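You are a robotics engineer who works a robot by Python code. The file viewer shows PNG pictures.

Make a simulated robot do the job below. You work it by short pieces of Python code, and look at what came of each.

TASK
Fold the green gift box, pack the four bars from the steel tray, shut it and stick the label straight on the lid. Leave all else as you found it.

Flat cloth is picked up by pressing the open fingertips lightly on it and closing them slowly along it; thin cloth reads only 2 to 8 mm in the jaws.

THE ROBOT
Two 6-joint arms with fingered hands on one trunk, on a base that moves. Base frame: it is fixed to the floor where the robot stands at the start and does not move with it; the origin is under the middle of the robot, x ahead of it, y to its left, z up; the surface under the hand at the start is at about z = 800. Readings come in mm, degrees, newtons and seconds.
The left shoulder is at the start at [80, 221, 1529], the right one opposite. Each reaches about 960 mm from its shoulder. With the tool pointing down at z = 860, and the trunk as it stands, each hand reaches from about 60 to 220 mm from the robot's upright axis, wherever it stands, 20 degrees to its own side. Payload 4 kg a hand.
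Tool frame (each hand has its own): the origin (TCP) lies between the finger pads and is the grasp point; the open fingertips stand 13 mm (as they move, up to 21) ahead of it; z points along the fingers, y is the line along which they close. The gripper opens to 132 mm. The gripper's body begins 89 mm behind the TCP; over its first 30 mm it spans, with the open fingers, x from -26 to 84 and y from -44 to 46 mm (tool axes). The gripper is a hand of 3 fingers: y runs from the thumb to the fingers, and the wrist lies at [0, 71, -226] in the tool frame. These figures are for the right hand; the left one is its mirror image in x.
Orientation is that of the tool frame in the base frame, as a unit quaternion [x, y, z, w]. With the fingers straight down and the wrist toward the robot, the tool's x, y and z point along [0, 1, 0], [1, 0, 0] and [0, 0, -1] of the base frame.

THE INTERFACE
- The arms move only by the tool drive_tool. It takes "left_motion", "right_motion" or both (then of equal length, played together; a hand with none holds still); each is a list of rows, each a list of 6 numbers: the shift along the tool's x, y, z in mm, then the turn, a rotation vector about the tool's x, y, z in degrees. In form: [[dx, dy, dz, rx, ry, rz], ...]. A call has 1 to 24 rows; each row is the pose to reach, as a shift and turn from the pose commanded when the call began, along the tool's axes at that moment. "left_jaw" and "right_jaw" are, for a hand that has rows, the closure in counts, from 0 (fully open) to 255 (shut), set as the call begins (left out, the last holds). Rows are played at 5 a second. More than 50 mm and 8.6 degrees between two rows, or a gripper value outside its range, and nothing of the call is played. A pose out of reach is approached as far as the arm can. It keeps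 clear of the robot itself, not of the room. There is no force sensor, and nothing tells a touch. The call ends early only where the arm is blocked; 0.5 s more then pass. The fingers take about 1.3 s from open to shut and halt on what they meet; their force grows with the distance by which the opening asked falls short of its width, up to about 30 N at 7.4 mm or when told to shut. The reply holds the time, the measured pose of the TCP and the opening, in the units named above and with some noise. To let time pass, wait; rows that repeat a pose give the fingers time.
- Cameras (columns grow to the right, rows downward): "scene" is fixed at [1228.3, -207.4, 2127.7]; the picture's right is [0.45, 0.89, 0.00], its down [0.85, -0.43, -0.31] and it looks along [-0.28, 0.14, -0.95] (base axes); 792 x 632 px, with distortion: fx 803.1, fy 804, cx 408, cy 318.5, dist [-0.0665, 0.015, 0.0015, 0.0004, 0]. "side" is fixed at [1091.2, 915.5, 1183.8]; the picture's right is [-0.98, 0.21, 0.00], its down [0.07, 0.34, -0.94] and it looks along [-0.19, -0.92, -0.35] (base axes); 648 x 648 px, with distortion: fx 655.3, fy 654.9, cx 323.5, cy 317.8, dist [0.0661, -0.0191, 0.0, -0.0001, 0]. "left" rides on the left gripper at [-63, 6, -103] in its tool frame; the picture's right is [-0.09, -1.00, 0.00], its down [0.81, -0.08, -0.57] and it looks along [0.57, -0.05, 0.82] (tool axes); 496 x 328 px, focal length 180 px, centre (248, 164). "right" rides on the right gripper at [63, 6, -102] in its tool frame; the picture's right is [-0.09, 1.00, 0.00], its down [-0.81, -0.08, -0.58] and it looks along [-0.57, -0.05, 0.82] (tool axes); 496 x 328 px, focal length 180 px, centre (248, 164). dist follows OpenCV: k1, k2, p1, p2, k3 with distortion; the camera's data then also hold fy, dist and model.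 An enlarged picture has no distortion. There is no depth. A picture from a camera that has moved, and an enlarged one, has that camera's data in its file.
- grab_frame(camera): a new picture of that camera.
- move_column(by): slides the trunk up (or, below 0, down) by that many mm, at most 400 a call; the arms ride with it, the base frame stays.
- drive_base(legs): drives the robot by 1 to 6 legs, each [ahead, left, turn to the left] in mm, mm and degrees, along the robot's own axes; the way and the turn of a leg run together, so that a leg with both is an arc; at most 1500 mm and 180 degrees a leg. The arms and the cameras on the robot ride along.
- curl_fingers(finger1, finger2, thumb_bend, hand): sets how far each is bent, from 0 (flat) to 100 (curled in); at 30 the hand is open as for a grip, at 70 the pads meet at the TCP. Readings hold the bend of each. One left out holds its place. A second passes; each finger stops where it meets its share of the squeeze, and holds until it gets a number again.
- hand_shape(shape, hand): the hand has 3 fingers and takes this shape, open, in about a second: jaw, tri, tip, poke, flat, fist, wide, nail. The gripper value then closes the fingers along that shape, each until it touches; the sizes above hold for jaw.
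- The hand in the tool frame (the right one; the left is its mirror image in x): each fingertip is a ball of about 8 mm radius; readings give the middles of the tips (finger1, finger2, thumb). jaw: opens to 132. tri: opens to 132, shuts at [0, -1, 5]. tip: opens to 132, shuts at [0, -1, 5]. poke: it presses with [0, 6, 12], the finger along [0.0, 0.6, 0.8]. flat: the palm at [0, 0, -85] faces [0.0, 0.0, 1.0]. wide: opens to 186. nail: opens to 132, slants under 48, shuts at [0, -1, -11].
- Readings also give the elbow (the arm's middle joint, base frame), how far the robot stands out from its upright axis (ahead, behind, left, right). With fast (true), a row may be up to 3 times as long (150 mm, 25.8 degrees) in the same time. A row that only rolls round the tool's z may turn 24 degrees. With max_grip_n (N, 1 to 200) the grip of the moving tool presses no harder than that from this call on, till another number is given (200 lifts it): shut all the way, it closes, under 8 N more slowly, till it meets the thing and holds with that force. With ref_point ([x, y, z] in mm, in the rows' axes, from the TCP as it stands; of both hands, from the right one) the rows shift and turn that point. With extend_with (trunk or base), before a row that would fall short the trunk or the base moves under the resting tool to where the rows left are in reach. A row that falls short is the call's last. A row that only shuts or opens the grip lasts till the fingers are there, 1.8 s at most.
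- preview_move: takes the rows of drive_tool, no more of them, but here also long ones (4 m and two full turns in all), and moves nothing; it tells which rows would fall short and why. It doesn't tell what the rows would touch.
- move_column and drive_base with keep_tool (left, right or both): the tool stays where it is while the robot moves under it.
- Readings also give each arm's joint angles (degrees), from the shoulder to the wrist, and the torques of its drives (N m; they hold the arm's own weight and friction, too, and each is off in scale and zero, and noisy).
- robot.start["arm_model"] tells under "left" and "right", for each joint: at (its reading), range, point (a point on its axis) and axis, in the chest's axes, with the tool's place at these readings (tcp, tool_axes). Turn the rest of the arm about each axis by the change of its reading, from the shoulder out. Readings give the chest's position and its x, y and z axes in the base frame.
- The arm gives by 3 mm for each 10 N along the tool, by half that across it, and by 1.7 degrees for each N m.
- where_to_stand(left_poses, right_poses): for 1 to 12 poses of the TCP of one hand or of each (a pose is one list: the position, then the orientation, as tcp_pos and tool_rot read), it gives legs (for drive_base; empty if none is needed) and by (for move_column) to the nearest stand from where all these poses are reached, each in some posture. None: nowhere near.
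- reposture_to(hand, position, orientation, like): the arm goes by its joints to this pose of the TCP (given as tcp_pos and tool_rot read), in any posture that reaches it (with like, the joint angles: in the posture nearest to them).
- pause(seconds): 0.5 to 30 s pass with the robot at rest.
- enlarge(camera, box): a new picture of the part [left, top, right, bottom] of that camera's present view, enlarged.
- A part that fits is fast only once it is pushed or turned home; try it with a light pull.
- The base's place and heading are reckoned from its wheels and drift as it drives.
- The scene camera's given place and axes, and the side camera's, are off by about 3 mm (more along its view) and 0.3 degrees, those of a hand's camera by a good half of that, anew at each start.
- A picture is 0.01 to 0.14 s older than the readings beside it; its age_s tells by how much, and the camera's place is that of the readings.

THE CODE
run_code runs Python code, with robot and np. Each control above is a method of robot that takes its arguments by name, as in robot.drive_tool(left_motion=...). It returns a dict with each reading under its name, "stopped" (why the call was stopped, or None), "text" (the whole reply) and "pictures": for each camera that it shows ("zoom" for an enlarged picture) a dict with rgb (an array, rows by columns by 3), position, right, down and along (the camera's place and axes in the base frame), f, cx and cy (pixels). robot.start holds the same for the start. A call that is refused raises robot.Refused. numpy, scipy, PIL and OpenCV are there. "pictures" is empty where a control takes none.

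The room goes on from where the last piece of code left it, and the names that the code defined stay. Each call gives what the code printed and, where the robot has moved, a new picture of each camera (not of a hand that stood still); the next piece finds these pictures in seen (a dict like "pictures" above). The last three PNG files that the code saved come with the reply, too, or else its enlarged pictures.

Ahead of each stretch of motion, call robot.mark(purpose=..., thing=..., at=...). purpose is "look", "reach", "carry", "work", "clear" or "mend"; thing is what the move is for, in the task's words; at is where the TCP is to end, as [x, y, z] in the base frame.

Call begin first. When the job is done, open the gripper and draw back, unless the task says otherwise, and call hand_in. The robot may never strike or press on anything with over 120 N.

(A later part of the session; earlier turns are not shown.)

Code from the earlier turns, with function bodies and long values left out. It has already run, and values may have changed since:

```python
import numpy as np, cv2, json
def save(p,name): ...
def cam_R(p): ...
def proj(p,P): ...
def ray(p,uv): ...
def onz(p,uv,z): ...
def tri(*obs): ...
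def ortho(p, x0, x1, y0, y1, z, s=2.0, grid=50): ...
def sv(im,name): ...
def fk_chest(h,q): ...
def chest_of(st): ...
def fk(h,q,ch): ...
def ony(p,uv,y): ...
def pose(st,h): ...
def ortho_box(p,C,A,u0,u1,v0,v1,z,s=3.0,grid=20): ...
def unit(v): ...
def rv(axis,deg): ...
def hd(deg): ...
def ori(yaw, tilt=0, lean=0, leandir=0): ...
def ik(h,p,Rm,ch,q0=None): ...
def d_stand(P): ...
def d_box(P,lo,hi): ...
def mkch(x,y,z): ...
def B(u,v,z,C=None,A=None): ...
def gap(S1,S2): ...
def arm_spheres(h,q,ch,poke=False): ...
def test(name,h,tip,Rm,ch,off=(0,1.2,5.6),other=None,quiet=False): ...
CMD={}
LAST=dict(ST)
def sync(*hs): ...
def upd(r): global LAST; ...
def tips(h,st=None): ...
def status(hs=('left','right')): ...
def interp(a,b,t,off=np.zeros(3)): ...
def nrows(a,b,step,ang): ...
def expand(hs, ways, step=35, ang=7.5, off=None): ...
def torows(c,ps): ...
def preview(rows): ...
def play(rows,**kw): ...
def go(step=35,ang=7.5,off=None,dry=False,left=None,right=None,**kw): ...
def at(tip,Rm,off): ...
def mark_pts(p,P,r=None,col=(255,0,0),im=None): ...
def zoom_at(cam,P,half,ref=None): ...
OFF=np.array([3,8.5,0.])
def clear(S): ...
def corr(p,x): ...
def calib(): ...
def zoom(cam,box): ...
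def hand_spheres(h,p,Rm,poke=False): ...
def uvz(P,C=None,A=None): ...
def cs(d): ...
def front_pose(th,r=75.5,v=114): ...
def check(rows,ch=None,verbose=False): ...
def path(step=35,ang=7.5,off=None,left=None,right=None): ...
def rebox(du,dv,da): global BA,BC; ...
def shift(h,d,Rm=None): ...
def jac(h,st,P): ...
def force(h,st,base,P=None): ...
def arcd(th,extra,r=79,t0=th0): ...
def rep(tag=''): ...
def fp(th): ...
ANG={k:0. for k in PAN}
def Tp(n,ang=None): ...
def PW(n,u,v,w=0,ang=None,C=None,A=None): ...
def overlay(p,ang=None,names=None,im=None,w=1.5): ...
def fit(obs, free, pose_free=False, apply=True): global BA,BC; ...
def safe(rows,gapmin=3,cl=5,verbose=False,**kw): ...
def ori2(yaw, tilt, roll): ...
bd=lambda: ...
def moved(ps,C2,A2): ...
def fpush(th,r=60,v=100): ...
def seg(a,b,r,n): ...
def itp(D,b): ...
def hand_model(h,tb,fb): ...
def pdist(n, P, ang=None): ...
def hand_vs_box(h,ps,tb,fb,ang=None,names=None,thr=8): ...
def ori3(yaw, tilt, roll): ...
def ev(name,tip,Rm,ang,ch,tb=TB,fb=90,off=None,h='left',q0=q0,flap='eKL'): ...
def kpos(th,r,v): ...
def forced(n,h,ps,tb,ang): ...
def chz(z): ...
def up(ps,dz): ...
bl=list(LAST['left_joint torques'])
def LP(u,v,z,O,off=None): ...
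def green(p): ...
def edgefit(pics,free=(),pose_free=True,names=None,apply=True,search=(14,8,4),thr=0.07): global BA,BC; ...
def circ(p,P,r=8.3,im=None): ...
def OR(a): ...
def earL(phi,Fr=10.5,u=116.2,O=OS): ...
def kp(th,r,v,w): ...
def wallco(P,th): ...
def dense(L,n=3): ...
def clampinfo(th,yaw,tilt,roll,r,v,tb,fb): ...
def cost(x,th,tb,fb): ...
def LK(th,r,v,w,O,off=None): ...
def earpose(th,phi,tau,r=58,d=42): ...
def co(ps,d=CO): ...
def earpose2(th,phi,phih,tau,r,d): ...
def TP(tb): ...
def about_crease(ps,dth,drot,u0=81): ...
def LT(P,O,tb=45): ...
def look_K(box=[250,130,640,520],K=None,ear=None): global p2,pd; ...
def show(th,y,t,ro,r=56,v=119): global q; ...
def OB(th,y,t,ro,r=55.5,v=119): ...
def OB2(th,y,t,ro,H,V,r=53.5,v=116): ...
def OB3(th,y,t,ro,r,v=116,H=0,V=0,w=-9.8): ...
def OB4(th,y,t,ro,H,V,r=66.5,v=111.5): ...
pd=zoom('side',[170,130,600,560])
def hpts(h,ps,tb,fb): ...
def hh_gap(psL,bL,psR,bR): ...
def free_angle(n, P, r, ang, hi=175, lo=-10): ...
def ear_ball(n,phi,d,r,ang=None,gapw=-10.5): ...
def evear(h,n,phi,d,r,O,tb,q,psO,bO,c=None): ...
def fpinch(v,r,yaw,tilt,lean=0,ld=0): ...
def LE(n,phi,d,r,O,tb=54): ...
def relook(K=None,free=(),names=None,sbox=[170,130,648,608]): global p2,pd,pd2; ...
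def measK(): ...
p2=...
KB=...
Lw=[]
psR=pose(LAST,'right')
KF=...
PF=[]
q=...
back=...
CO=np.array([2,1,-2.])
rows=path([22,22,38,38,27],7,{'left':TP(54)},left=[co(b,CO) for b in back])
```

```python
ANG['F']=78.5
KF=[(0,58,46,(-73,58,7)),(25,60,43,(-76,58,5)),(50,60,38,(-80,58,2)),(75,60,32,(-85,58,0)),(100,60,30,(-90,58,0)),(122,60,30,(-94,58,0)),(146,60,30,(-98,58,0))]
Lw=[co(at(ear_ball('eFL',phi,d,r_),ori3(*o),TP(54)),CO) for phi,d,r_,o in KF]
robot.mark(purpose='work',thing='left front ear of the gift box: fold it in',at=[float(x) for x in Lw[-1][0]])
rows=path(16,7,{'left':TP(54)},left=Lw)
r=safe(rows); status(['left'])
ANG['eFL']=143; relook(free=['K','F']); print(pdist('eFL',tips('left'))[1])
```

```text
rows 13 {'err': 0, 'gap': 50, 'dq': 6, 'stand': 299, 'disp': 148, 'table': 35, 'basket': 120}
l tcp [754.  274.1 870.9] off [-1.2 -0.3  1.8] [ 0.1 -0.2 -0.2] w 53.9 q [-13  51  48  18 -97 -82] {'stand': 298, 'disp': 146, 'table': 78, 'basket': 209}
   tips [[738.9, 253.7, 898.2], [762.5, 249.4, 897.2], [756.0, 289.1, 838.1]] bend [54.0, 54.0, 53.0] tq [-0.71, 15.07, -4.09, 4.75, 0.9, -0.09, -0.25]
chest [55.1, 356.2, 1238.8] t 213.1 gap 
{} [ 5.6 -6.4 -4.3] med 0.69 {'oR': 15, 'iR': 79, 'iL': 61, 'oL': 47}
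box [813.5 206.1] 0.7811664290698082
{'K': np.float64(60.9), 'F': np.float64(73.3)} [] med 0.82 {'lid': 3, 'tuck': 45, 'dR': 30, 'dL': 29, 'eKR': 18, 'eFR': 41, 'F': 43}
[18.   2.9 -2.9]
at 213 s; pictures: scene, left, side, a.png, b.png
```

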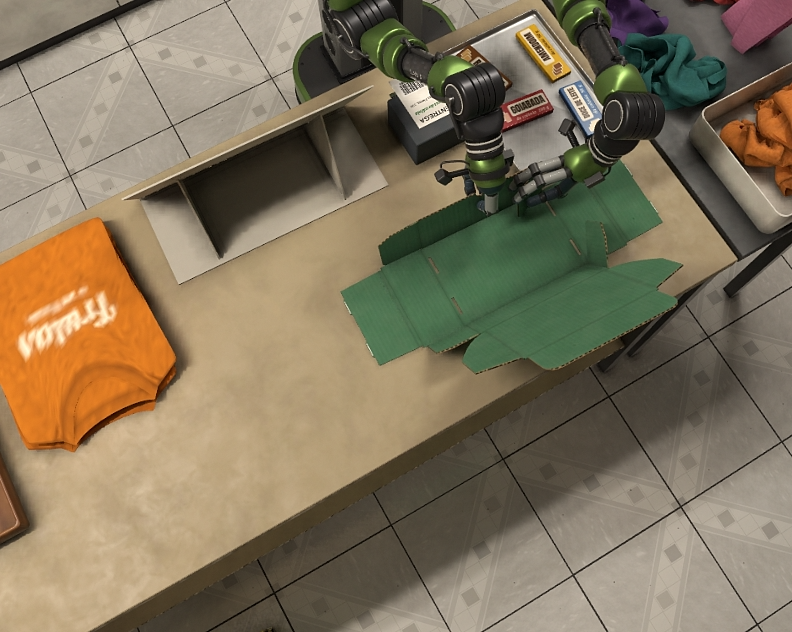

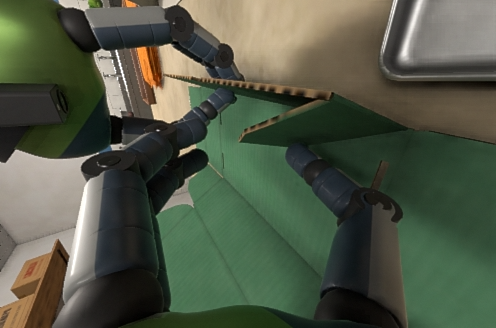

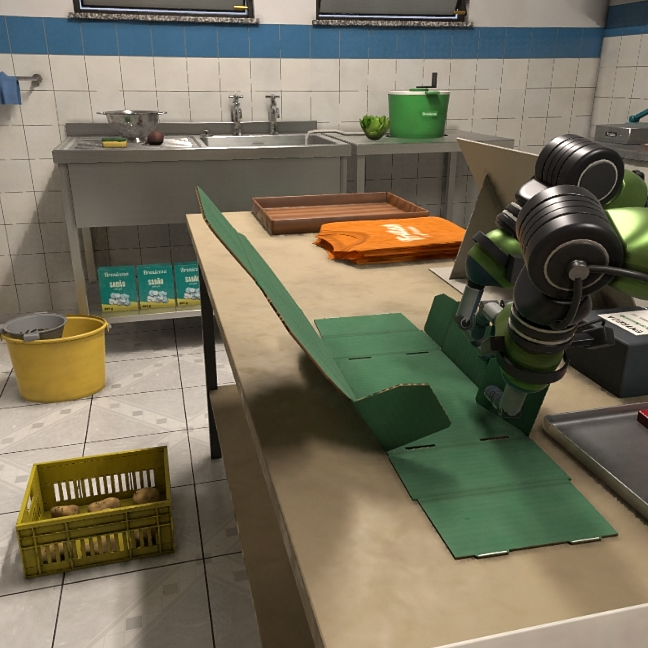

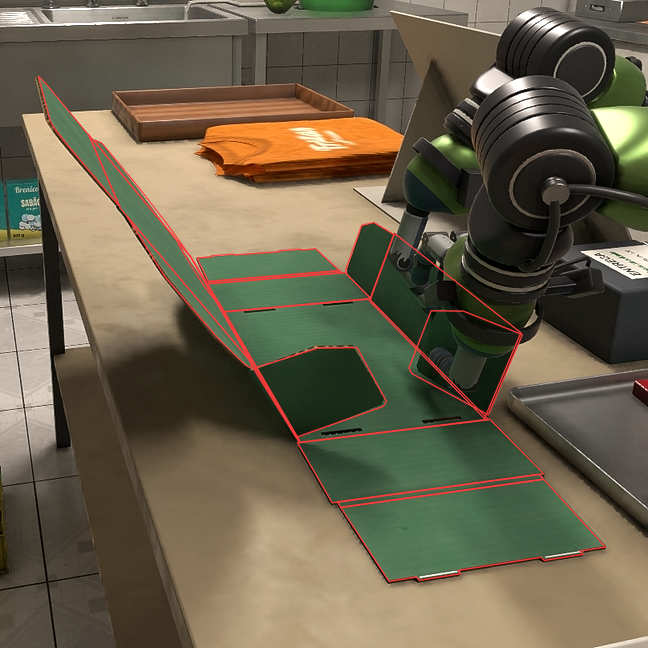

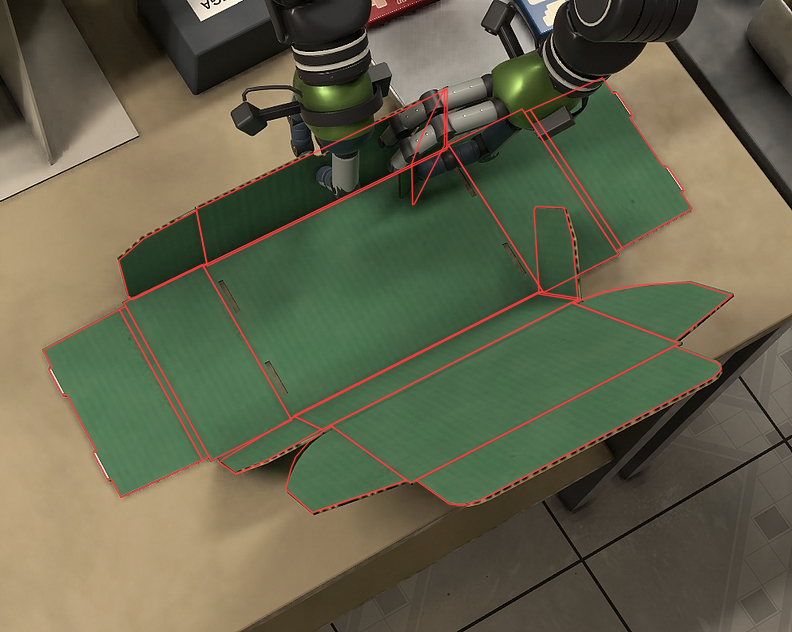

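```python
ANG.update(eFL=78,F=75)
q=np.array(LAST['left_joint angles'],float); ch=chest_of(LAST)
BCn=np.array([809.,260.]); BAn=np.radians(0)
print(uvz(tips('right')),CMD['right'][0],LAST['right_tcp_pos'])
for t,tb in ((62,40),(66,45),(70,45)):
    for v in (312,258):
        O=ori3(-84,t,6); ps=at(B(-50,v,813.5,BCn,BAn),O,TP(tb)); qq,e=ik('left',*ps,ch,q); S=arm_spheres('left',qq,ch); H=hpts('left',ps,tb,tb)
        print(t,tb,v,'e%.1f'%e,qq[[0,3,4,5,6]].round(),S[0][0].round(),clear(S),{k:int((P[:,2]-r).min()) for k,(P,r) in H.items()},'basket',int(min(d_box(c-OFF,(715,635,800),(1010,1000,882))-r_ for P,r in H.values() for c,r_ in zip(P,r))))
```

```text
[[-100.2  -11.   846.7]
 [-100.9   13.   847.7]
 [ -87.6   -1.1  849.9]] [720.4 205.3 849.4] [720.2, 204.6, 852.3]
62 40 312 e0.0 [  12.   65.   23. -104.  -95.] [ 730.  712. 1036.] {'stand': 504, 'disp': 330, 'table': 69, 'basket': -12} {'thumb': 805, 'fing': 905, 'body': 872, 'cam': 896} basket -9
62 40 258 e0.0 [   7.   68.   23. -103.  -89.] [ 730.  658. 1036.] {'stand': 472, 'disp': 286, 'table': 69, 'basket': 3} {'thumb': 805, 'fing': 905, 'body': 872, 'cam': 896} basket 5
66 45 312 e0.0 [  14.   62.   27. -101.  -96.] [ 729.  731. 1018.] {'stand': 512, 'disp': 338, 'table': 55, 'basket': -26} {'thumb': 805, 'fing': 893, 'body': 858, 'cam': 883} basket -23
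66 45 258 e0.0 [   9.   66.   27. -101.  -91.] [ 729.  677. 1018.] {'stand': 483, 'disp': 293, 'table': 55, 'basket': -13} {'thumb': 805, 'fing': 893, 'body': 858, 'cam': 883} basket -11
70 45 312 e0.0 [  15.   60.   31. -100.  -97.] [ 727.  744. 1006.] {'stand': 519, 'disp': 344, 'table': 49, 'basket': -32} {'thumb': 805, 'fing': 896, 'body': 851, 'cam': 877} basket -30
70 45 258 e0.0 [  11.   64.   31. -100.  -92.] [ 727.  690. 1006.] {'stand': 489, 'disp': 299, 'table': 49, 'basket': -22} {'thumb': 805, 'fing': 896, 'body': 851, 'cam': 877} basket -20
at 213 s; pictures: none, as the robot has not moved
```

```python
def bask(H): return int(min(d_box(c-OFF,(715,635,800),(1010,1000,882))-r_ for P,r in H.values() for c,r_ in zip(P,r)))
BCn=np.array([809.,255.])
for y,t,ro,tb in ((-58,62,5,42),(-52,62,0,42),(-50,66,0,42)):
    for u,v in ((-72,310),(-42,258)):
        O=ori3(y,t,ro); ps=at(B(u,v,813.5,BCn,BAn),O,TP(tb)); qq,e=ik('left',*ps,ch,q); S=arm_spheres('left',qq,ch); H=hpts('left',ps,tb,tb)
        print(y,t,tb,v,'e%.1f'%e,qq[[0,3,4,5,6]].round(),S[0][0].round(),clear(S),{k:int((P[:,2]-r).min()) for k,(P,r) in H.items()},'basket',bask(H),'j2',H['thumb'][0][7].round())
pg=zoom('scene',[560,40,792,290]); save(pg,'a.png')
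```

```text
-58 62 42 310 e0.0 [  11.   89.   20. -104.  -66.] [ 651.  681. 1034.] {'stand': 491, 'disp': 307, 'table': 38, 'basket': 2} {'thumb': 805, 'fing': 900, 'body': 869, 'cam': 894} basket 5 j2 [707. 612. 850.]
-58 62 42 258 e0.0 [   5.   83.   18. -100.  -61.] [ 681.  629. 1034.] {'stand': 460, 'disp': 265, 'table': 51, 'basket': 17} {'thumb': 805, 'fing': 900, 'body': 869, 'cam': 894} basket 19 j2 [737. 560. 850.]
-52 62 42 310 e0.0 [  11.   89.   20. -105.  -56.] [ 648.  678. 1034.] {'stand': 490, 'disp': 300, 'table': 37, 'basket': 7} {'thumb': 805, 'fing': 901, 'body': 869, 'cam': 899} basket 10 j2 [702. 609. 850.]
-52 62 42 258 e0.0 [   5.   84.   19. -101.  -51.] [ 678.  626. 1034.] {'stand': 452, 'disp': 259, 'table': 49, 'basket': 26} {'thumb': 805, 'fing': 901, 'body': 869, 'cam': 899} basket 28 j2 [732. 557. 850.]
-50 66 42 310 e0.0 [  12.   91.   23. -102.  -55.] [ 634.  687. 1023.] {'stand': 493, 'disp': 301, 'table': 31, 'basket': 10} {'thumb': 805, 'fing': 904, 'body': 863, 'cam': 894} basket 14 j2 [699. 610. 846.]
-50 66 42 258 e0.0 [  6.  86.  22. -98. -50.] [ 664.  635. 1023.] {'stand': 453, 'disp': 258, 'table': 35, 'basket': 26} {'thumb': 805, 'fing': 904, 'body': 863, 'cam': 894} basket 28 j2 [729. 558. 846.]
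at 213 s; pictures: a.png
```

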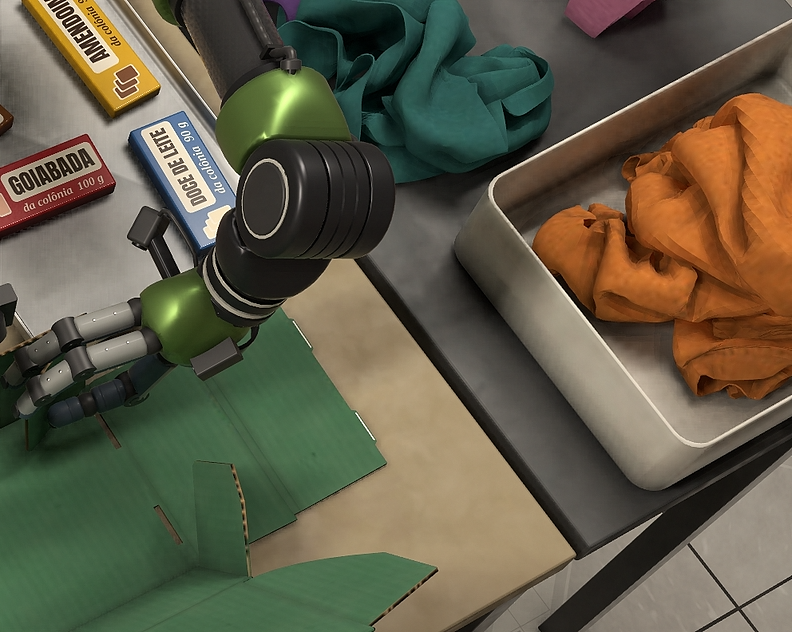

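```python
_cl1=clear
def clear(S):
    c=_cl1(S); c['basket']=min(c['basket'],int(min(d_box(p,(330,600,800),(700,1100,872))-r for p,r in S))); return c
def bask(H): return int(min(min(d_box(c-OFF,(715,635,800),(1010,1000,882)),d_box(c,(330,600,800),(700,1100,872)))-r_ for P,r in H.values() for c,r_ in zip(P,r)))
for z in (1239,1275):
  for y,t,ro,tb in ((-70,60,0,42),(-64,58,0,42),(-76,58,0,42)):
    for u,v in ((-62,310),(-44,258)):
        O=ori3(y,t,ro); ps=at(B(u,v,813.5),O,TP(tb)); qq,e=ik('left',*ps,chz(z),q); S=arm_spheres('left',qq,chz(z)); H=hpts('left',ps,tb,tb)
        print(z,y,t,v,'e%.1f'%e,qq[[0,3,4,5,6]].round(),S[0][0].round(),'elbow',S[-4][0].round(),list(clear(S).values()),{k:int((P[:,2]-r).min()) for k,(P,r) in H.items()},'basket',bask(H))
```

```text
1239 -70 60 310 e0.0 [   6.   78.   20. -106.  -70.] [ 700.  643. 1039.] elbow [371. 605. 946.] [468, 281, 61, 3] {'thumb': 805, 'fing': 899, 'body': 872, 'cam': 902} basket 5
1239 -70 60 258 e0.0 [   1.   74.   19. -103.  -66.] [ 719.  591. 1039.] elbow [385. 583. 957.] [431, 239, 70, 28] {'thumb': 805, 'fing': 899, 'body': 872, 'cam': 902} basket 30
1239 -64 58 310 e0.0 [   5.   81.   18. -107.  -63.] [ 690.  630. 1044.] elbow [364. 599. 940.] [461, 269, 59, 4] {'thumb': 805, 'fing': 897, 'body': 875, 'cam': 904} basket 6
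1239 -64 58 258 e0.0 [  -0.   77.   17. -103.  -59.] [ 709.  579. 1044.] elbow [378. 578. 951.] [419, 228, 69, 25] {'thumb': 805, 'fing': 897, 'body': 875, 'cam': 904} basket 34
1239 -76 58 310 e0.0 [   6.   74.   19. -107.  -76.] [ 716.  639. 1044.] elbow [384. 604. 958.] [465, 279, 73, 10] {'thumb': 805, 'fing': 897, 'body': 875, 'cam': 904} basket 13
1239 -76 58 258 e0.0 [   1.   69.   18. -104.  -72.] [ 734.  588. 1044.] elbow [398. 582. 970.] [429, 246, 73, 38] {'thumb': 805, 'fing': 897, 'body': 875, 'cam': 904} basket 40
1275 -70 60 310 e0.0 [   6.   74.   20. -101.  -72.] [ 700.  643. 1039.] elbow [364. 604. 977.] [468, 281, 61, 3] {'thumb': 805, 'fing': 899, 'body': 872, 'cam': 902} basket 5
1275 -70 60 258 e0.0 [  1.  70.  19. -98. -68.] [ 719.  591. 1039.] elbow [379. 583. 988.] [431, 239, 70, 28] {'thumb': 805, 'fing': 899, 'body': 872, 'cam': 902} basket 30
1275 -64 58 310 e0.0 [   5.   78.   17. -102.  -65.] [ 690.  630. 1044.] elbow [356. 599. 970.] [461, 269, 65, 4] {'thumb': 805, 'fing': 897, 'body': 875, 'cam': 904} basket 6
1275 -64 58 258 e0.0 [ -0.  73.  16. -98. -61.] [ 709.  579. 1044.] elbow [371. 578. 981.] [419, 228, 73, 32] {'thumb': 805, 'fing': 897, 'body': 875, 'cam': 904} basket 34
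1275 -76 58 310 e0.0 [   6.   70.   18. -102.  -78.] [ 716.  639. 1044.] elbow [378. 604. 988.] [465, 279, 73, 10] {'thumb': 805, 'fing': 897, 'body': 875, 'cam': 904} basket 13
1275 -76 58 258 e0.0 [  1.  65.  18. -99. -74.] [ 734.  588. 1044.] elbow [ 393.  582. 1001.] [429, 246, 73, 38] {'thumb': 805, 'fing': 897, 'body': 875, 'cam': 904} basket 40
at 213 s; pictures: none, as the robot has not moved
```

```python
OI=ori3(-76,52,0)
Lw=[at(ear_ball('eFL',115,60,30),ori3(-92,58,0),TP(54)),at(ear_ball('eFL',68,62,32),ori3(-85,57,0),TP(54)),at(B(-40,235,856),ori3(-80,55,0),TP(54)),at(B(-55,312,848),OI,TP(54)),at(B(-56,314,815),OI,TP(54))]
c0=CMD['right']
Rw=[c0,c0,shift('right',(1,0,9)),shift('right',(4,0,22)),shift('right',(6,0,30))]
robot.mark(purpose='reach',thing='left side flap of the gift box, from below (the right hand lifts the blank for it)',at=[float(x) for x in Lw[-1][0]])
rows=path([22,22,36,36,18],7,{'left':TP(54)},left=[co(b,CO) for b in Lw],right=Rw)
print([bask(hpts('left',a,54,54)) for a in rows['left']])
r=safe(rows); status(); print(uvz(tips('left')[2]))
p2=zoom('scene',[320,120,710,432]); pd=zoom('side',[290,280,648,638]); sv(overlay(pd),'a.png'); sv(overlay(p2),'b.png')
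```

```text
[176, 168, 152, 136, 121, 102, 86, 75, 60, 46, 34, 21, 7]
rows 13 {'err': 0, 'gap': 60, 'dq': 5, 'stand': 77, 'disp': 29, 'table': 37, 'basket': 5}
l tcp [755.3 500.8 844.4] off [-4.5 -1.3  0.9] [-0.3 -0.1 -0.2] w 53.9 q [   5   37   72   13 -107  -78] {'stand': 469, 'disp': 282, 'table': 63, 'basket': 4}
   tips [[749.6, 473.8, 869.4], [773.1, 478.8, 868.3], [750.7, 518.4, 813.2]] bend [54.0, 54.0, 54.0] tq [0.02, 11.73, -3.9, 5.38, 0.59, 0.1, -0.2]
r tcp [726.2 204.9 879.7] off [-0.2 -0.4  0.3] [-0.2  0.5  0.4] w 0.5 q [  -9   30   97  -11  -85 -168] {'stand': 77, 'disp': 29, 'table': 47, 'basket': 371}
   tips [[719.4, 194.0, 874.2], [718.3, 218.0, 875.1], [733.1, 203.4, 876.7]] bend [71.0, 70.0, 71.0] tq [0.31, 24.87, 1.66, 4.14, -0.27, 0.82, 0.13]
chest [55.5, 356.5, 1238.8] t 217.1 gap 269
[-58.6 313.2 813.2]
at 217 s; pictures: scene, right, left, side, a.png, b.png
```

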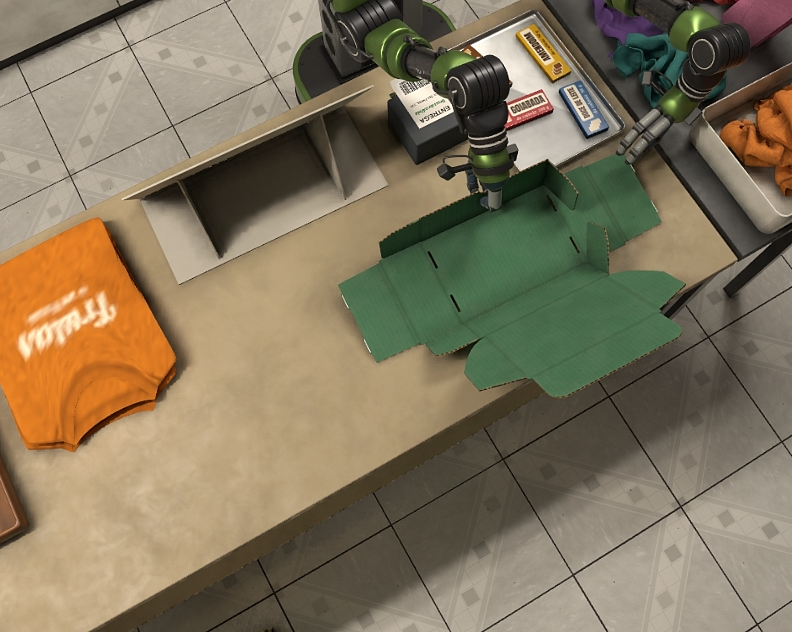

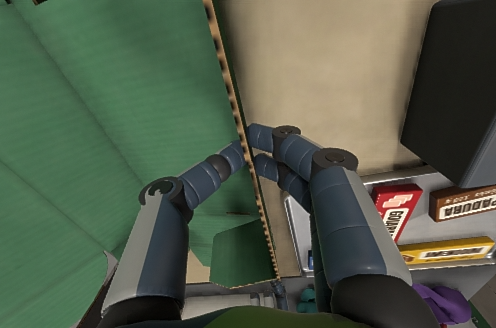

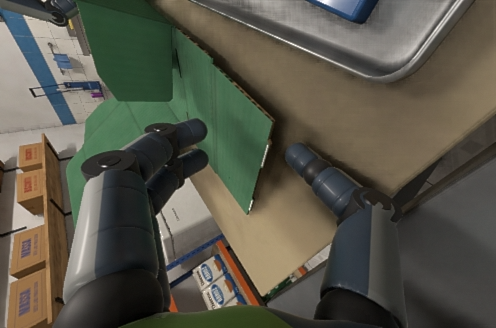

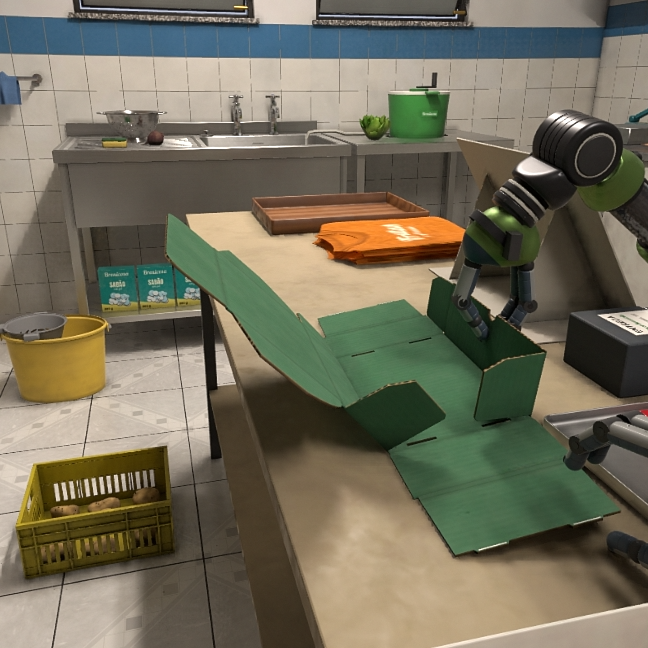

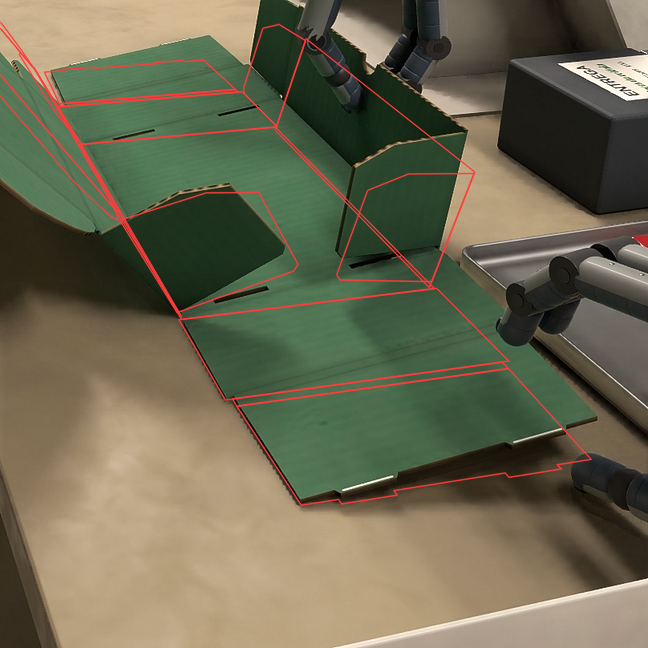

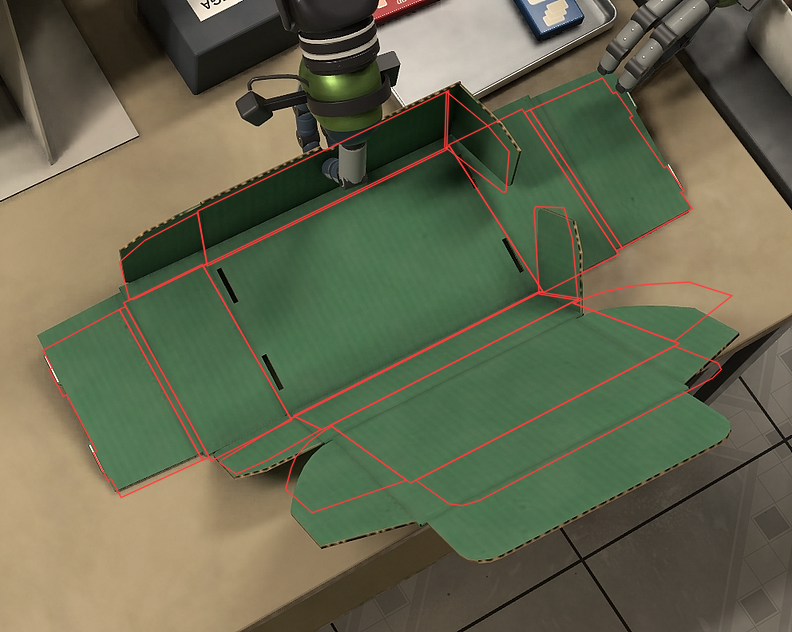

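```python
CO=np.array([4,1.3,-1.2])
Lw=[LT(B(-60,296,812.5),OI,54),LT(B(-50,258,813),OI,54)]
robot.mark(purpose='reach',thing='left side flap of the gift box, from below',at=[float(x) for x in Lw[-1][0]])
rows=path(13,7,{'left':TP(54)},left=Lw); r=safe(rows,cl=0); print(uvz(tips('left')[2]))
robot.mark(purpose='work',thing='front wall of the gift box: set it down and hold it',at=[float(x) for x in shift('right',(0,0,-32))[0]])
rows=path(12,7,None,right=[shift('right',(-1,0,-22)),shift('right',(0,0,-33))]); r=safe(rows); status()
p2=zoom('scene',[320,120,710,432]); pd=zoom('side',[290,280,648,638])
edgefit([p2,pd],names=['oR','iR','base'],search=(20,10,6,4))
sv(overlay(pd),'a.png'); sv(overlay(p2),'b.png')
```

```text
rows 6 {'err': 0, 'gap': 218, 'dq': 0, 'stand': 435, 'disp': 244, 'table': 62, 'basket': 9}
[-47.3 258.  814.3]
rows 3 {'err': 0, 'gap': 210, 'dq': 1, 'stand': 76, 'disp': 29, 'table': 39, 'basket': 367}
l tcp [764.5 445.4 844.2] off [-4.  -1.   1.9] [-0.4 -0.  -0.3] w 52.9 q [   0   39   69   12 -105  -73] {'stand': 431, 'disp': 242, 'table': 64, 'basket': 30}
   tips [[758.7, 418.4, 869.2], [782.2, 423.3, 868.1], [760.6, 462.8, 814.4]] bend [54.0, 54.0, 54.0] tq [0.09, 13.47, -4.23, 4.93, 0.54, 0.35, -0.22]
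r tcp [725.4 203.3 853.3] off [-1.  -2.   6.9] [-0.1 -0.   0.3] w 1.5 q [  -8   28   95  -11  -80 -167] {'stand': 76, 'disp': 32, 'table': 42, 'basket': 370}
   tips [[718.2, 191.9, 848.8], [717.6, 216.4, 848.7], [732.0, 202.2, 850.0]] bend [71.0, 70.0, 72.0] tq [0.76, 16.15, 1.75, 0.52, 0.14, 0.36, 0.14]
chest [52.0, 355.7, 1239.5] t 220.0 gap 210
{} [ 2.6 -3.2 -2.4] med 0.49 {'oR': 11, 'iR': 79, 'base': 12}
box [816.1 202.8] -1.568844981210553
at 220 s; pictures: scene, right, left, side, a.png, b.png
```

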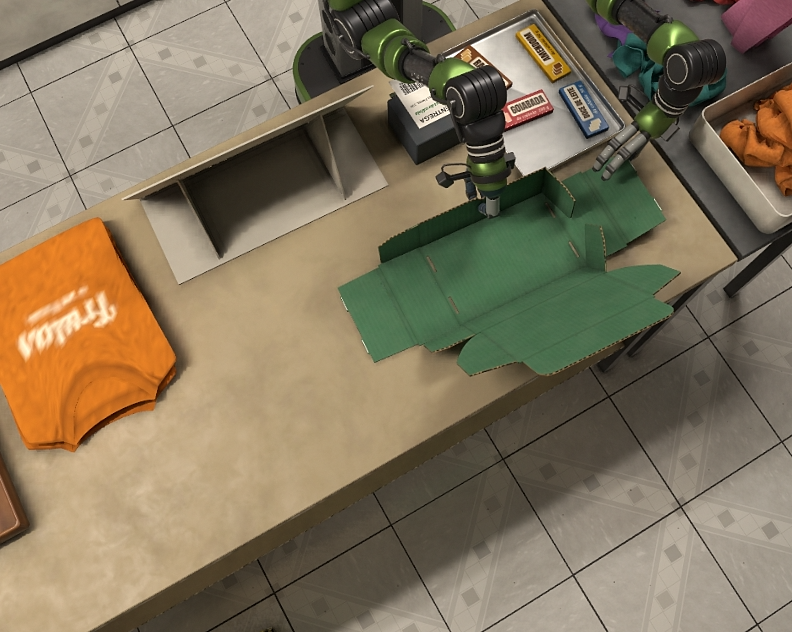

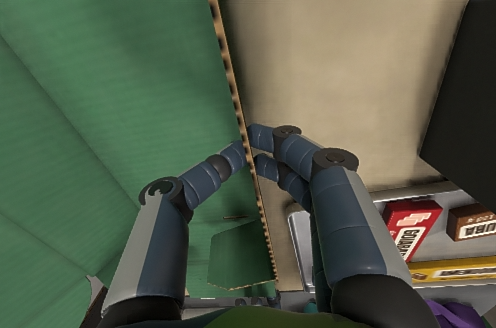

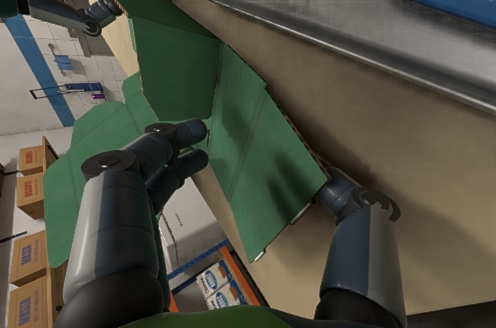

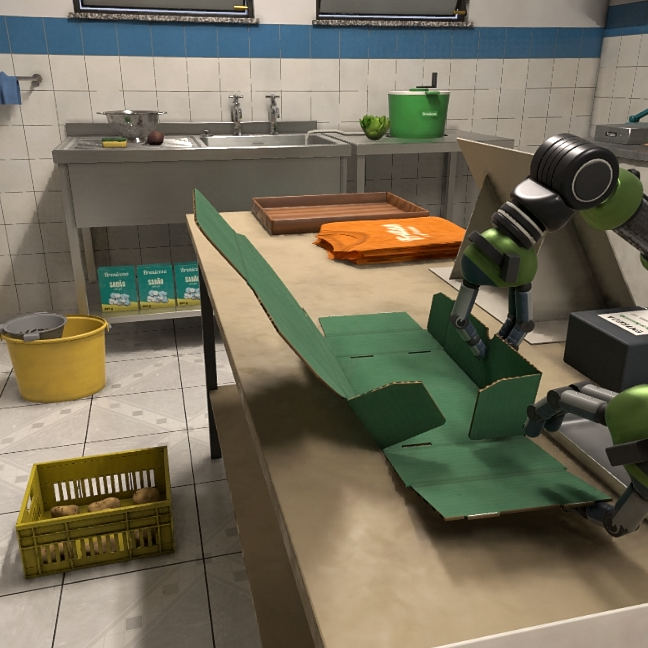

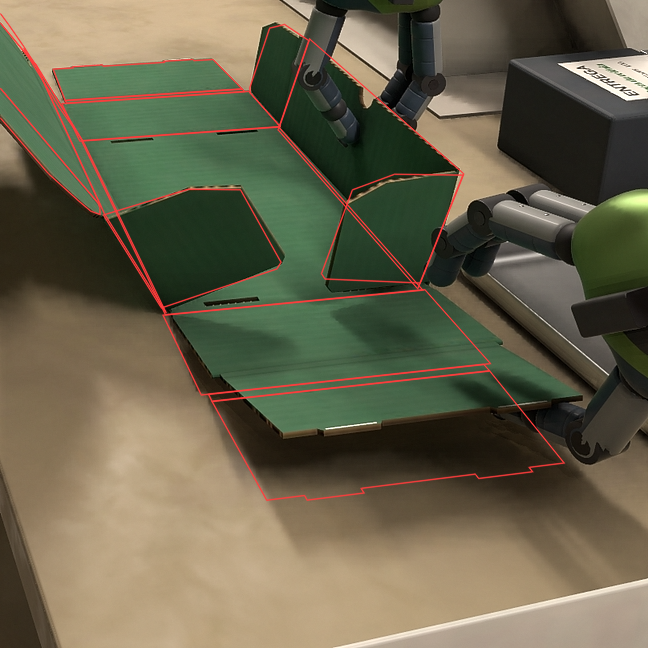

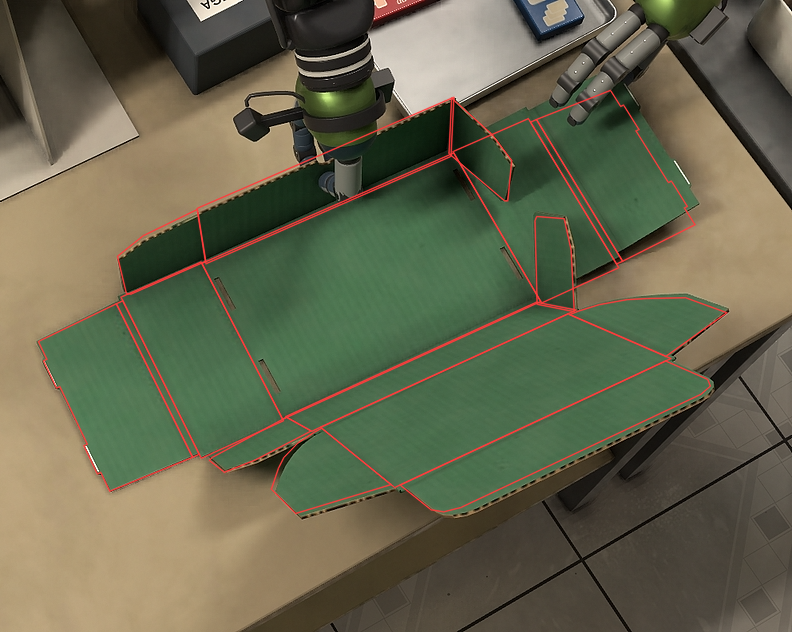

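```python
ANG.update(K=60,F=80)
def sang(b,psi,side='L'): return {**ANG,'o'+side:b,'s'+side:psi/2,'i'+side:psi/2}
def sball(b,psi,s,u,side='L'): return PW('i'+side,u,(1 if side=='L' else -1)*(213.3+s),-10.5,sang(b,psi,side))
q=np.array(LAST['left_joint angles'],float); ch=chest_of(LAST); SR=arm_spheres('right',LAST['right_joint angles'],ch); psR=pose(LAST,'right')
print(uvz(tips('left')[2]))
K1=[(18,8,(-77,55)),(35,13,(-78,60)),(55,18,(-79,64)),(75,24,(-80,68)),(86,40,(-80,68)),(87,70,(-80,64)),(87,100,(-80,58))]
P1=[]
for b,psi,(y,t) in K1:
    P=sball(b,psi,46,-56); ps=at(P,ori3(y,t,0),TP(54)); q,e=ik('left',*ps,ch,q); S=arm_spheres('left',q,ch); P1.append(ps)
    print(b,psi,uvz(P).round(),'e%.1f'%e,q[[3,4,5,6]].round(),S[0][0].round(),list(clear(S).values()),'gap',gap(S,SR),hh_gap(ps,(54,54),psR,(70,70)),hand_vs_box('left',ps,54,54,sang(b,psi),thr=12))
```

```text
[-62.5 258.4 814.4]
18 8 [-56. 255. 839.] e0.0 [  69.   15. -106.  -73.] [ 738.  583. 1058.] [428, 251, 85, 49] gap 207 174 {'thumb/iL': 0}
35 13 [-56. 236. 878.] e0.0 [  72.   21. -108.  -71.] [ 736.  583. 1085.] [408, 252, 102, 56] gap 192 148 {'thumb/iL': 1}
55 18 [-56. 200. 912.] e0.0 [  74.   25. -109.  -68.] [ 734.  561. 1109.] [375, 240, 107, 64] gap 164 113 {'thumb/iL': 1}
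75 24 [-56. 152. 931.] e0.0 [  74.   28. -108.  -64.] [ 733.  527. 1116.] [337, 216, 110, 72] gap 126 74 {'thumb/iL': 1}
86 40 [-56. 113. 929.] e0.0 [  73.   28. -105.  -61.] [ 732.  488. 1115.] [306, 190, 113, 82] gap 90 39 {'thumb/iL': 1}
87 70 [-56.  91. 913.] e0.0 [  70.   23. -105.  -60.] [ 734.  452. 1110.] [287, 168, 118, 95] gap 59 16 {'thumb/iL': 0}
87 100 [-56.  81. 889.] e0.0 [  66.   17. -104.  -60.] [ 738.  421. 1102.] [278, 149, 125, 109] gap 36 11 {'thumb/eFL': 5, 'thumb/oL': 6, 'thumb/sL': 1, 'thumb/iL': 0}
at 220 s; pictures: none, as the robot has not moved
```

```python
K1=[(18,8,(-77,55)),(35,13,(-78,60)),(55,18,(-78,64)),(75,24,(-78,68)),(86,42,(-77,70))]
CO=np.array([3.5,1.2,-1.8])
Lw=[LT(sball(b,psi,46,-56+i*1.5),ori3(y,t,0),54) for i,(b,psi,(y,t)) in enumerate(K1)]
robot.mark(purpose='work',thing='left side wall of the gift box: fold it up',at=[float(x) for x in Lw[-1][0]])
rows=path(17,7,{'left':TP(54)},left=Lw); r=safe(rows); status(); print(uvz(tips('left')[2]),'FL',force('left',LAST,bl)[0])
p2=zoom('scene',[320,120,710,432]); pd=zoom('side',[290,280,648,638])
edgefit([p2,pd],names=['oR','iR','base'],search=(20,10,6,4))
ANG.update(sang(86,42)); ANG.update(eFL=88,eKL=86)
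sv(overlay(pd),'a.png'); sv(overlay(p2),'b.png')
```

```text
rows 14 {'err': 0, 'gap': 93, 'dq': 1, 'stand': 313, 'disp': 188, 'table': 73, 'basket': 40}
l tcp [771.1 310.5 965.7] off [-3.4  1.7  4.1] [0.4 0.1 0.1] w 52.3 q [  -8   43   74   28 -104  -59] {'stand': 310, 'disp': 188, 'table': 105, 'basket': 74}
   tips [[763.1, 291.9, 997.0], [786.8, 296.3, 996.1], [769.2, 318.0, 930.8]] bend [54.0, 54.0, 55.0] tq [-1.81, 14.05, -4.16, 4.63, 1.21, 0.91, -0.27]
r tcp [728.  203.3 853.9] off [ 1.6 -2.   7.5] [-0.1 -0.   0.3] w 1.6 q [  -8   28   94  -11  -80 -167] {'stand': 76, 'disp': 32, 'table': 41, 'basket': 370}
   tips [[720.8, 191.9, 849.4], [720.2, 216.4, 849.3], [734.6, 202.2, 850.6]] bend [71.0, 70.0, 72.0] tq [0.21, 15.64, 1.71, 0.5, 0.25, 0.21, 0.17]
chest [52.2, 355.9, 1239.2] t 223.3 gap 94
[-50.  113.9 930.8] FL [ 0.6 -3.  -1.9]
{} [ 0.4  1.3 -0.2] med 0.74 {'oR': 11, 'iR': 63, 'base': 38}
box [816.5 204.1] -1.7584128145027067
at 223 s; pictures: scene, left, side, a.png, b.png
```

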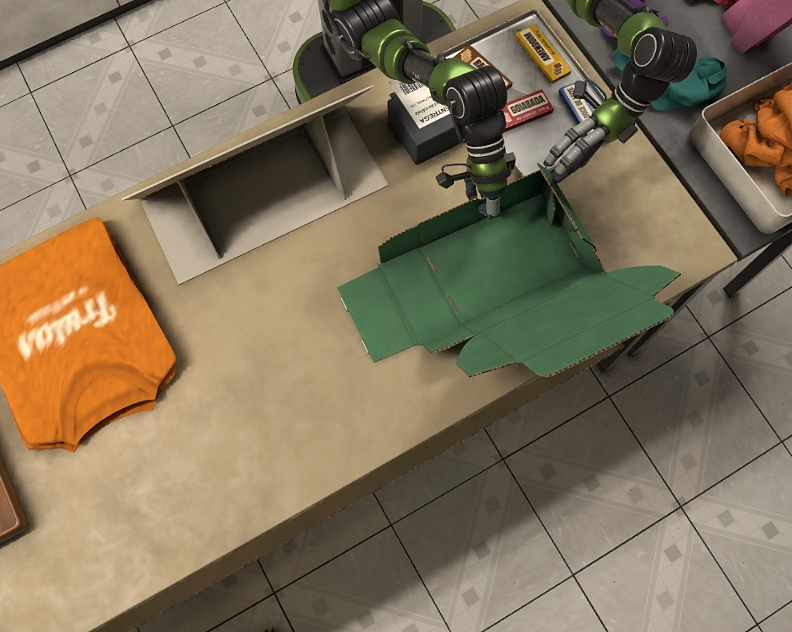

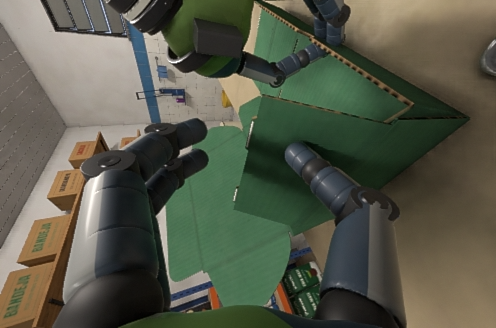

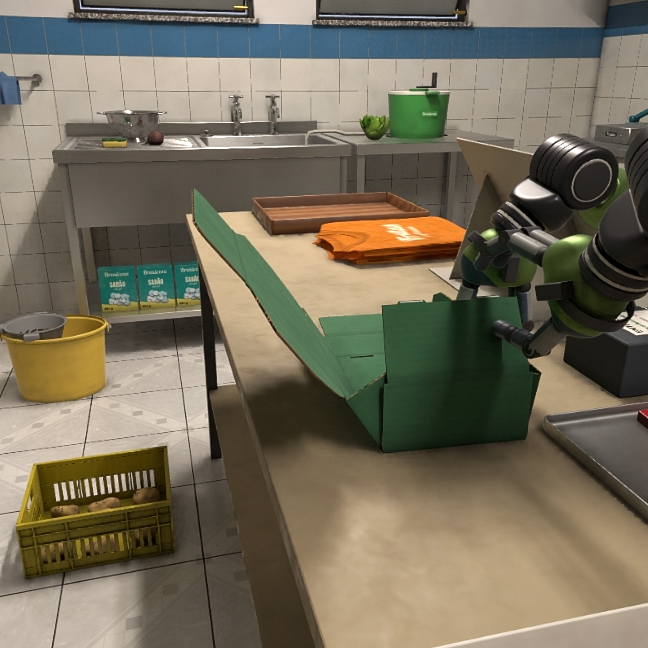

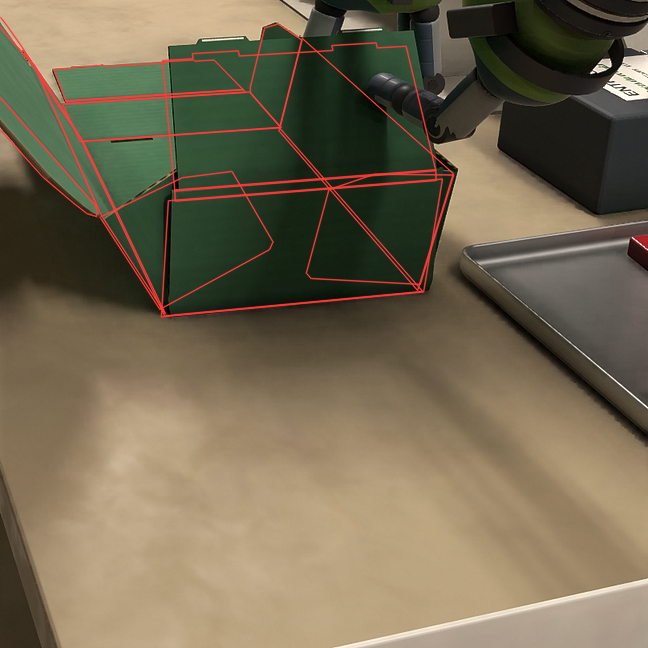

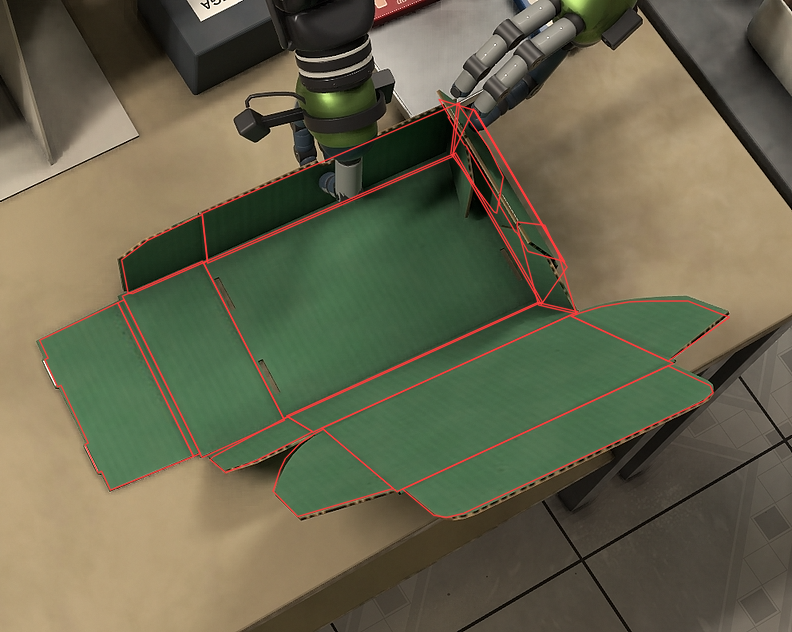

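```python
pa=zoom('side',[360,270,570,480]); pb=zoom('scene',[490,140,660,276])
def fitside(pics,side='L',b=None,psi=None,search=(16,8,4)):
    if b is not None: ANG.update(sang(b,psi,side))
    edgefit(pics,free=['o'+side,'s'+side,'i'+side],pose_free=False,names=['o'+side,'i'+side],search=search)
fitside([pa,pb,pd],b=95,psi=22)
ANG.update(eFL=112,eKL=96)
sv(overlay(pa),'a.png'); sv(overlay(pb),'b.png'); save(pb,'c.png')
print(pdist('iL',tips('left')))
```

```text
{'oL': np.float64(96.9), 'sL': np.float64(22.6), 'iL': np.float64(-22.0)} [] med 1.35 {'oL': 62, 'iL': 67}
(array([37. , 34.1,  1.7]), array([14.2,  9.3, -3.2]), array([34.7, 33.2,  0. ]))
at 223 s; pictures: a.png, b.png, c.png
```

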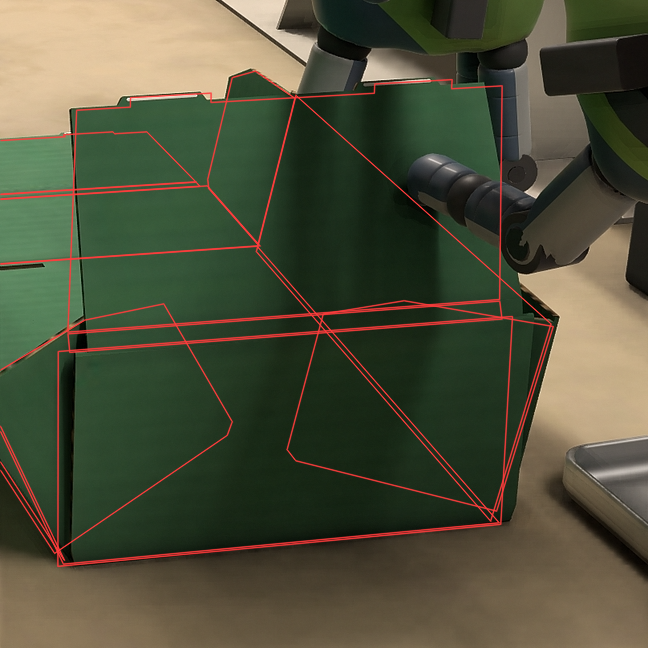

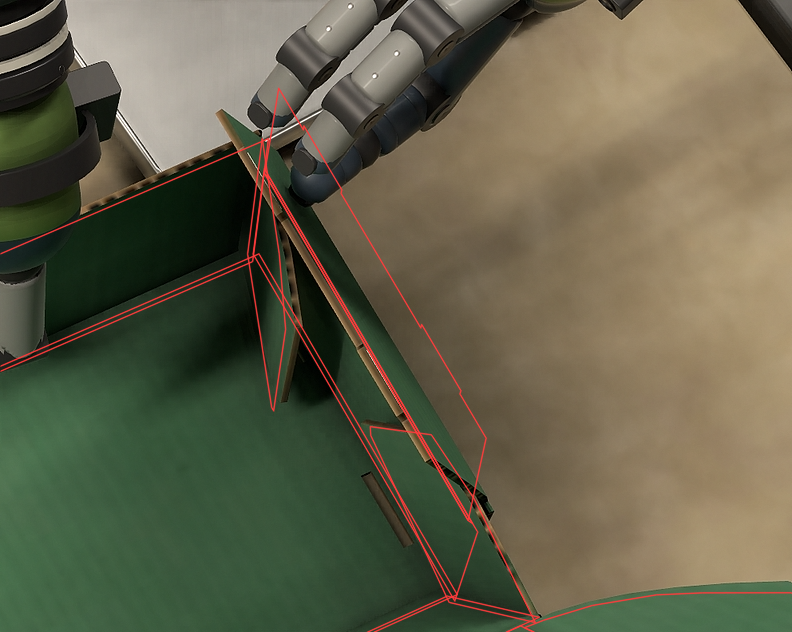

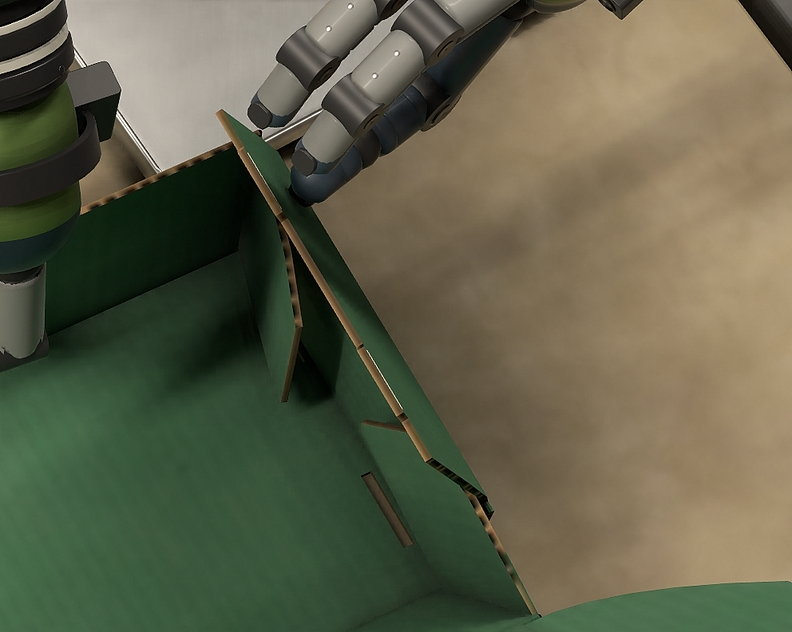

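```python
BC=np.array([814.5,205.]); BA=np.radians(-0.6); ANG.update(sang(92,28))
for it in range(2):
    edgefit([p2,pd,pa,pb],free=['oL','iL'],names=['oR','iR','oL','iL'],search=(10,6,4))
    m=(ANG['sL']+ANG['iL'])/2; ANG.update(sL=m,iL=m)
edgefit([p2],free=['K','F'],pose_free=False,names=['lid','tuck','dR','dL','eKR','eFR','F'],search=(16,8,4))
ANG.update(eFL=107,eKL=97)
sv(overlay(pa),'a.png'); sv(overlay(pb),'b.png'); sv(overlay(p2),'c.png')
print(pdist('iL',tips('left')),ANG)
```

```text
{'oL': np.float64(88.8), 'iL': np.float64(9.5)} [-1.1 -3.5 -0.5] med 0.41 {'oR': 6, 'iR': 66, 'oL': 131, 'iL': 37}
box [813.4 201.5] -1.1229187387503539
{'oL': np.float64(88.7), 'iL': np.float64(11.6)} [-0. -0.  0.] med 0.41 {'oR': 7, 'iR': 66, 'oL': 129, 'iL': 32}
box [813.4 201.4] -1.1126622861140842
{'K': np.float64(59.3), 'F': np.float64(81.7)} [] med 0.84 {'lid': 2, 'tuck': 43, 'dR': 30, 'dL': 29, 'eKR': 17, 'eFR': 18, 'F': 32}
(array([37.4, 35.5,  3.3]), array([-5.2, -9.4, -4.8]), array([37.2, 34.6,  0. ])) {'base': 0.0, 'F': np.float64(81.72270567146093), 'K': np.float64(59.31592586055083), 'lid': np.float64(-7.512143834470389), 'tuck': 0, 'eFL': 107, 'eKL': 97, 'oL': np.float64(88.70664672572126), 'sL': np.float64(11.662764986091979), 'iL': np.float64(11.662764986091979), 'dL': 0.0, 'eFR': 0.0, 'eKR': -4, 'oR': 0.0, 'sR': 0.0, 'iR': 0.0, 'dR': 0.0}
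at 223 s; pictures: a.png, b.png, c.png
```

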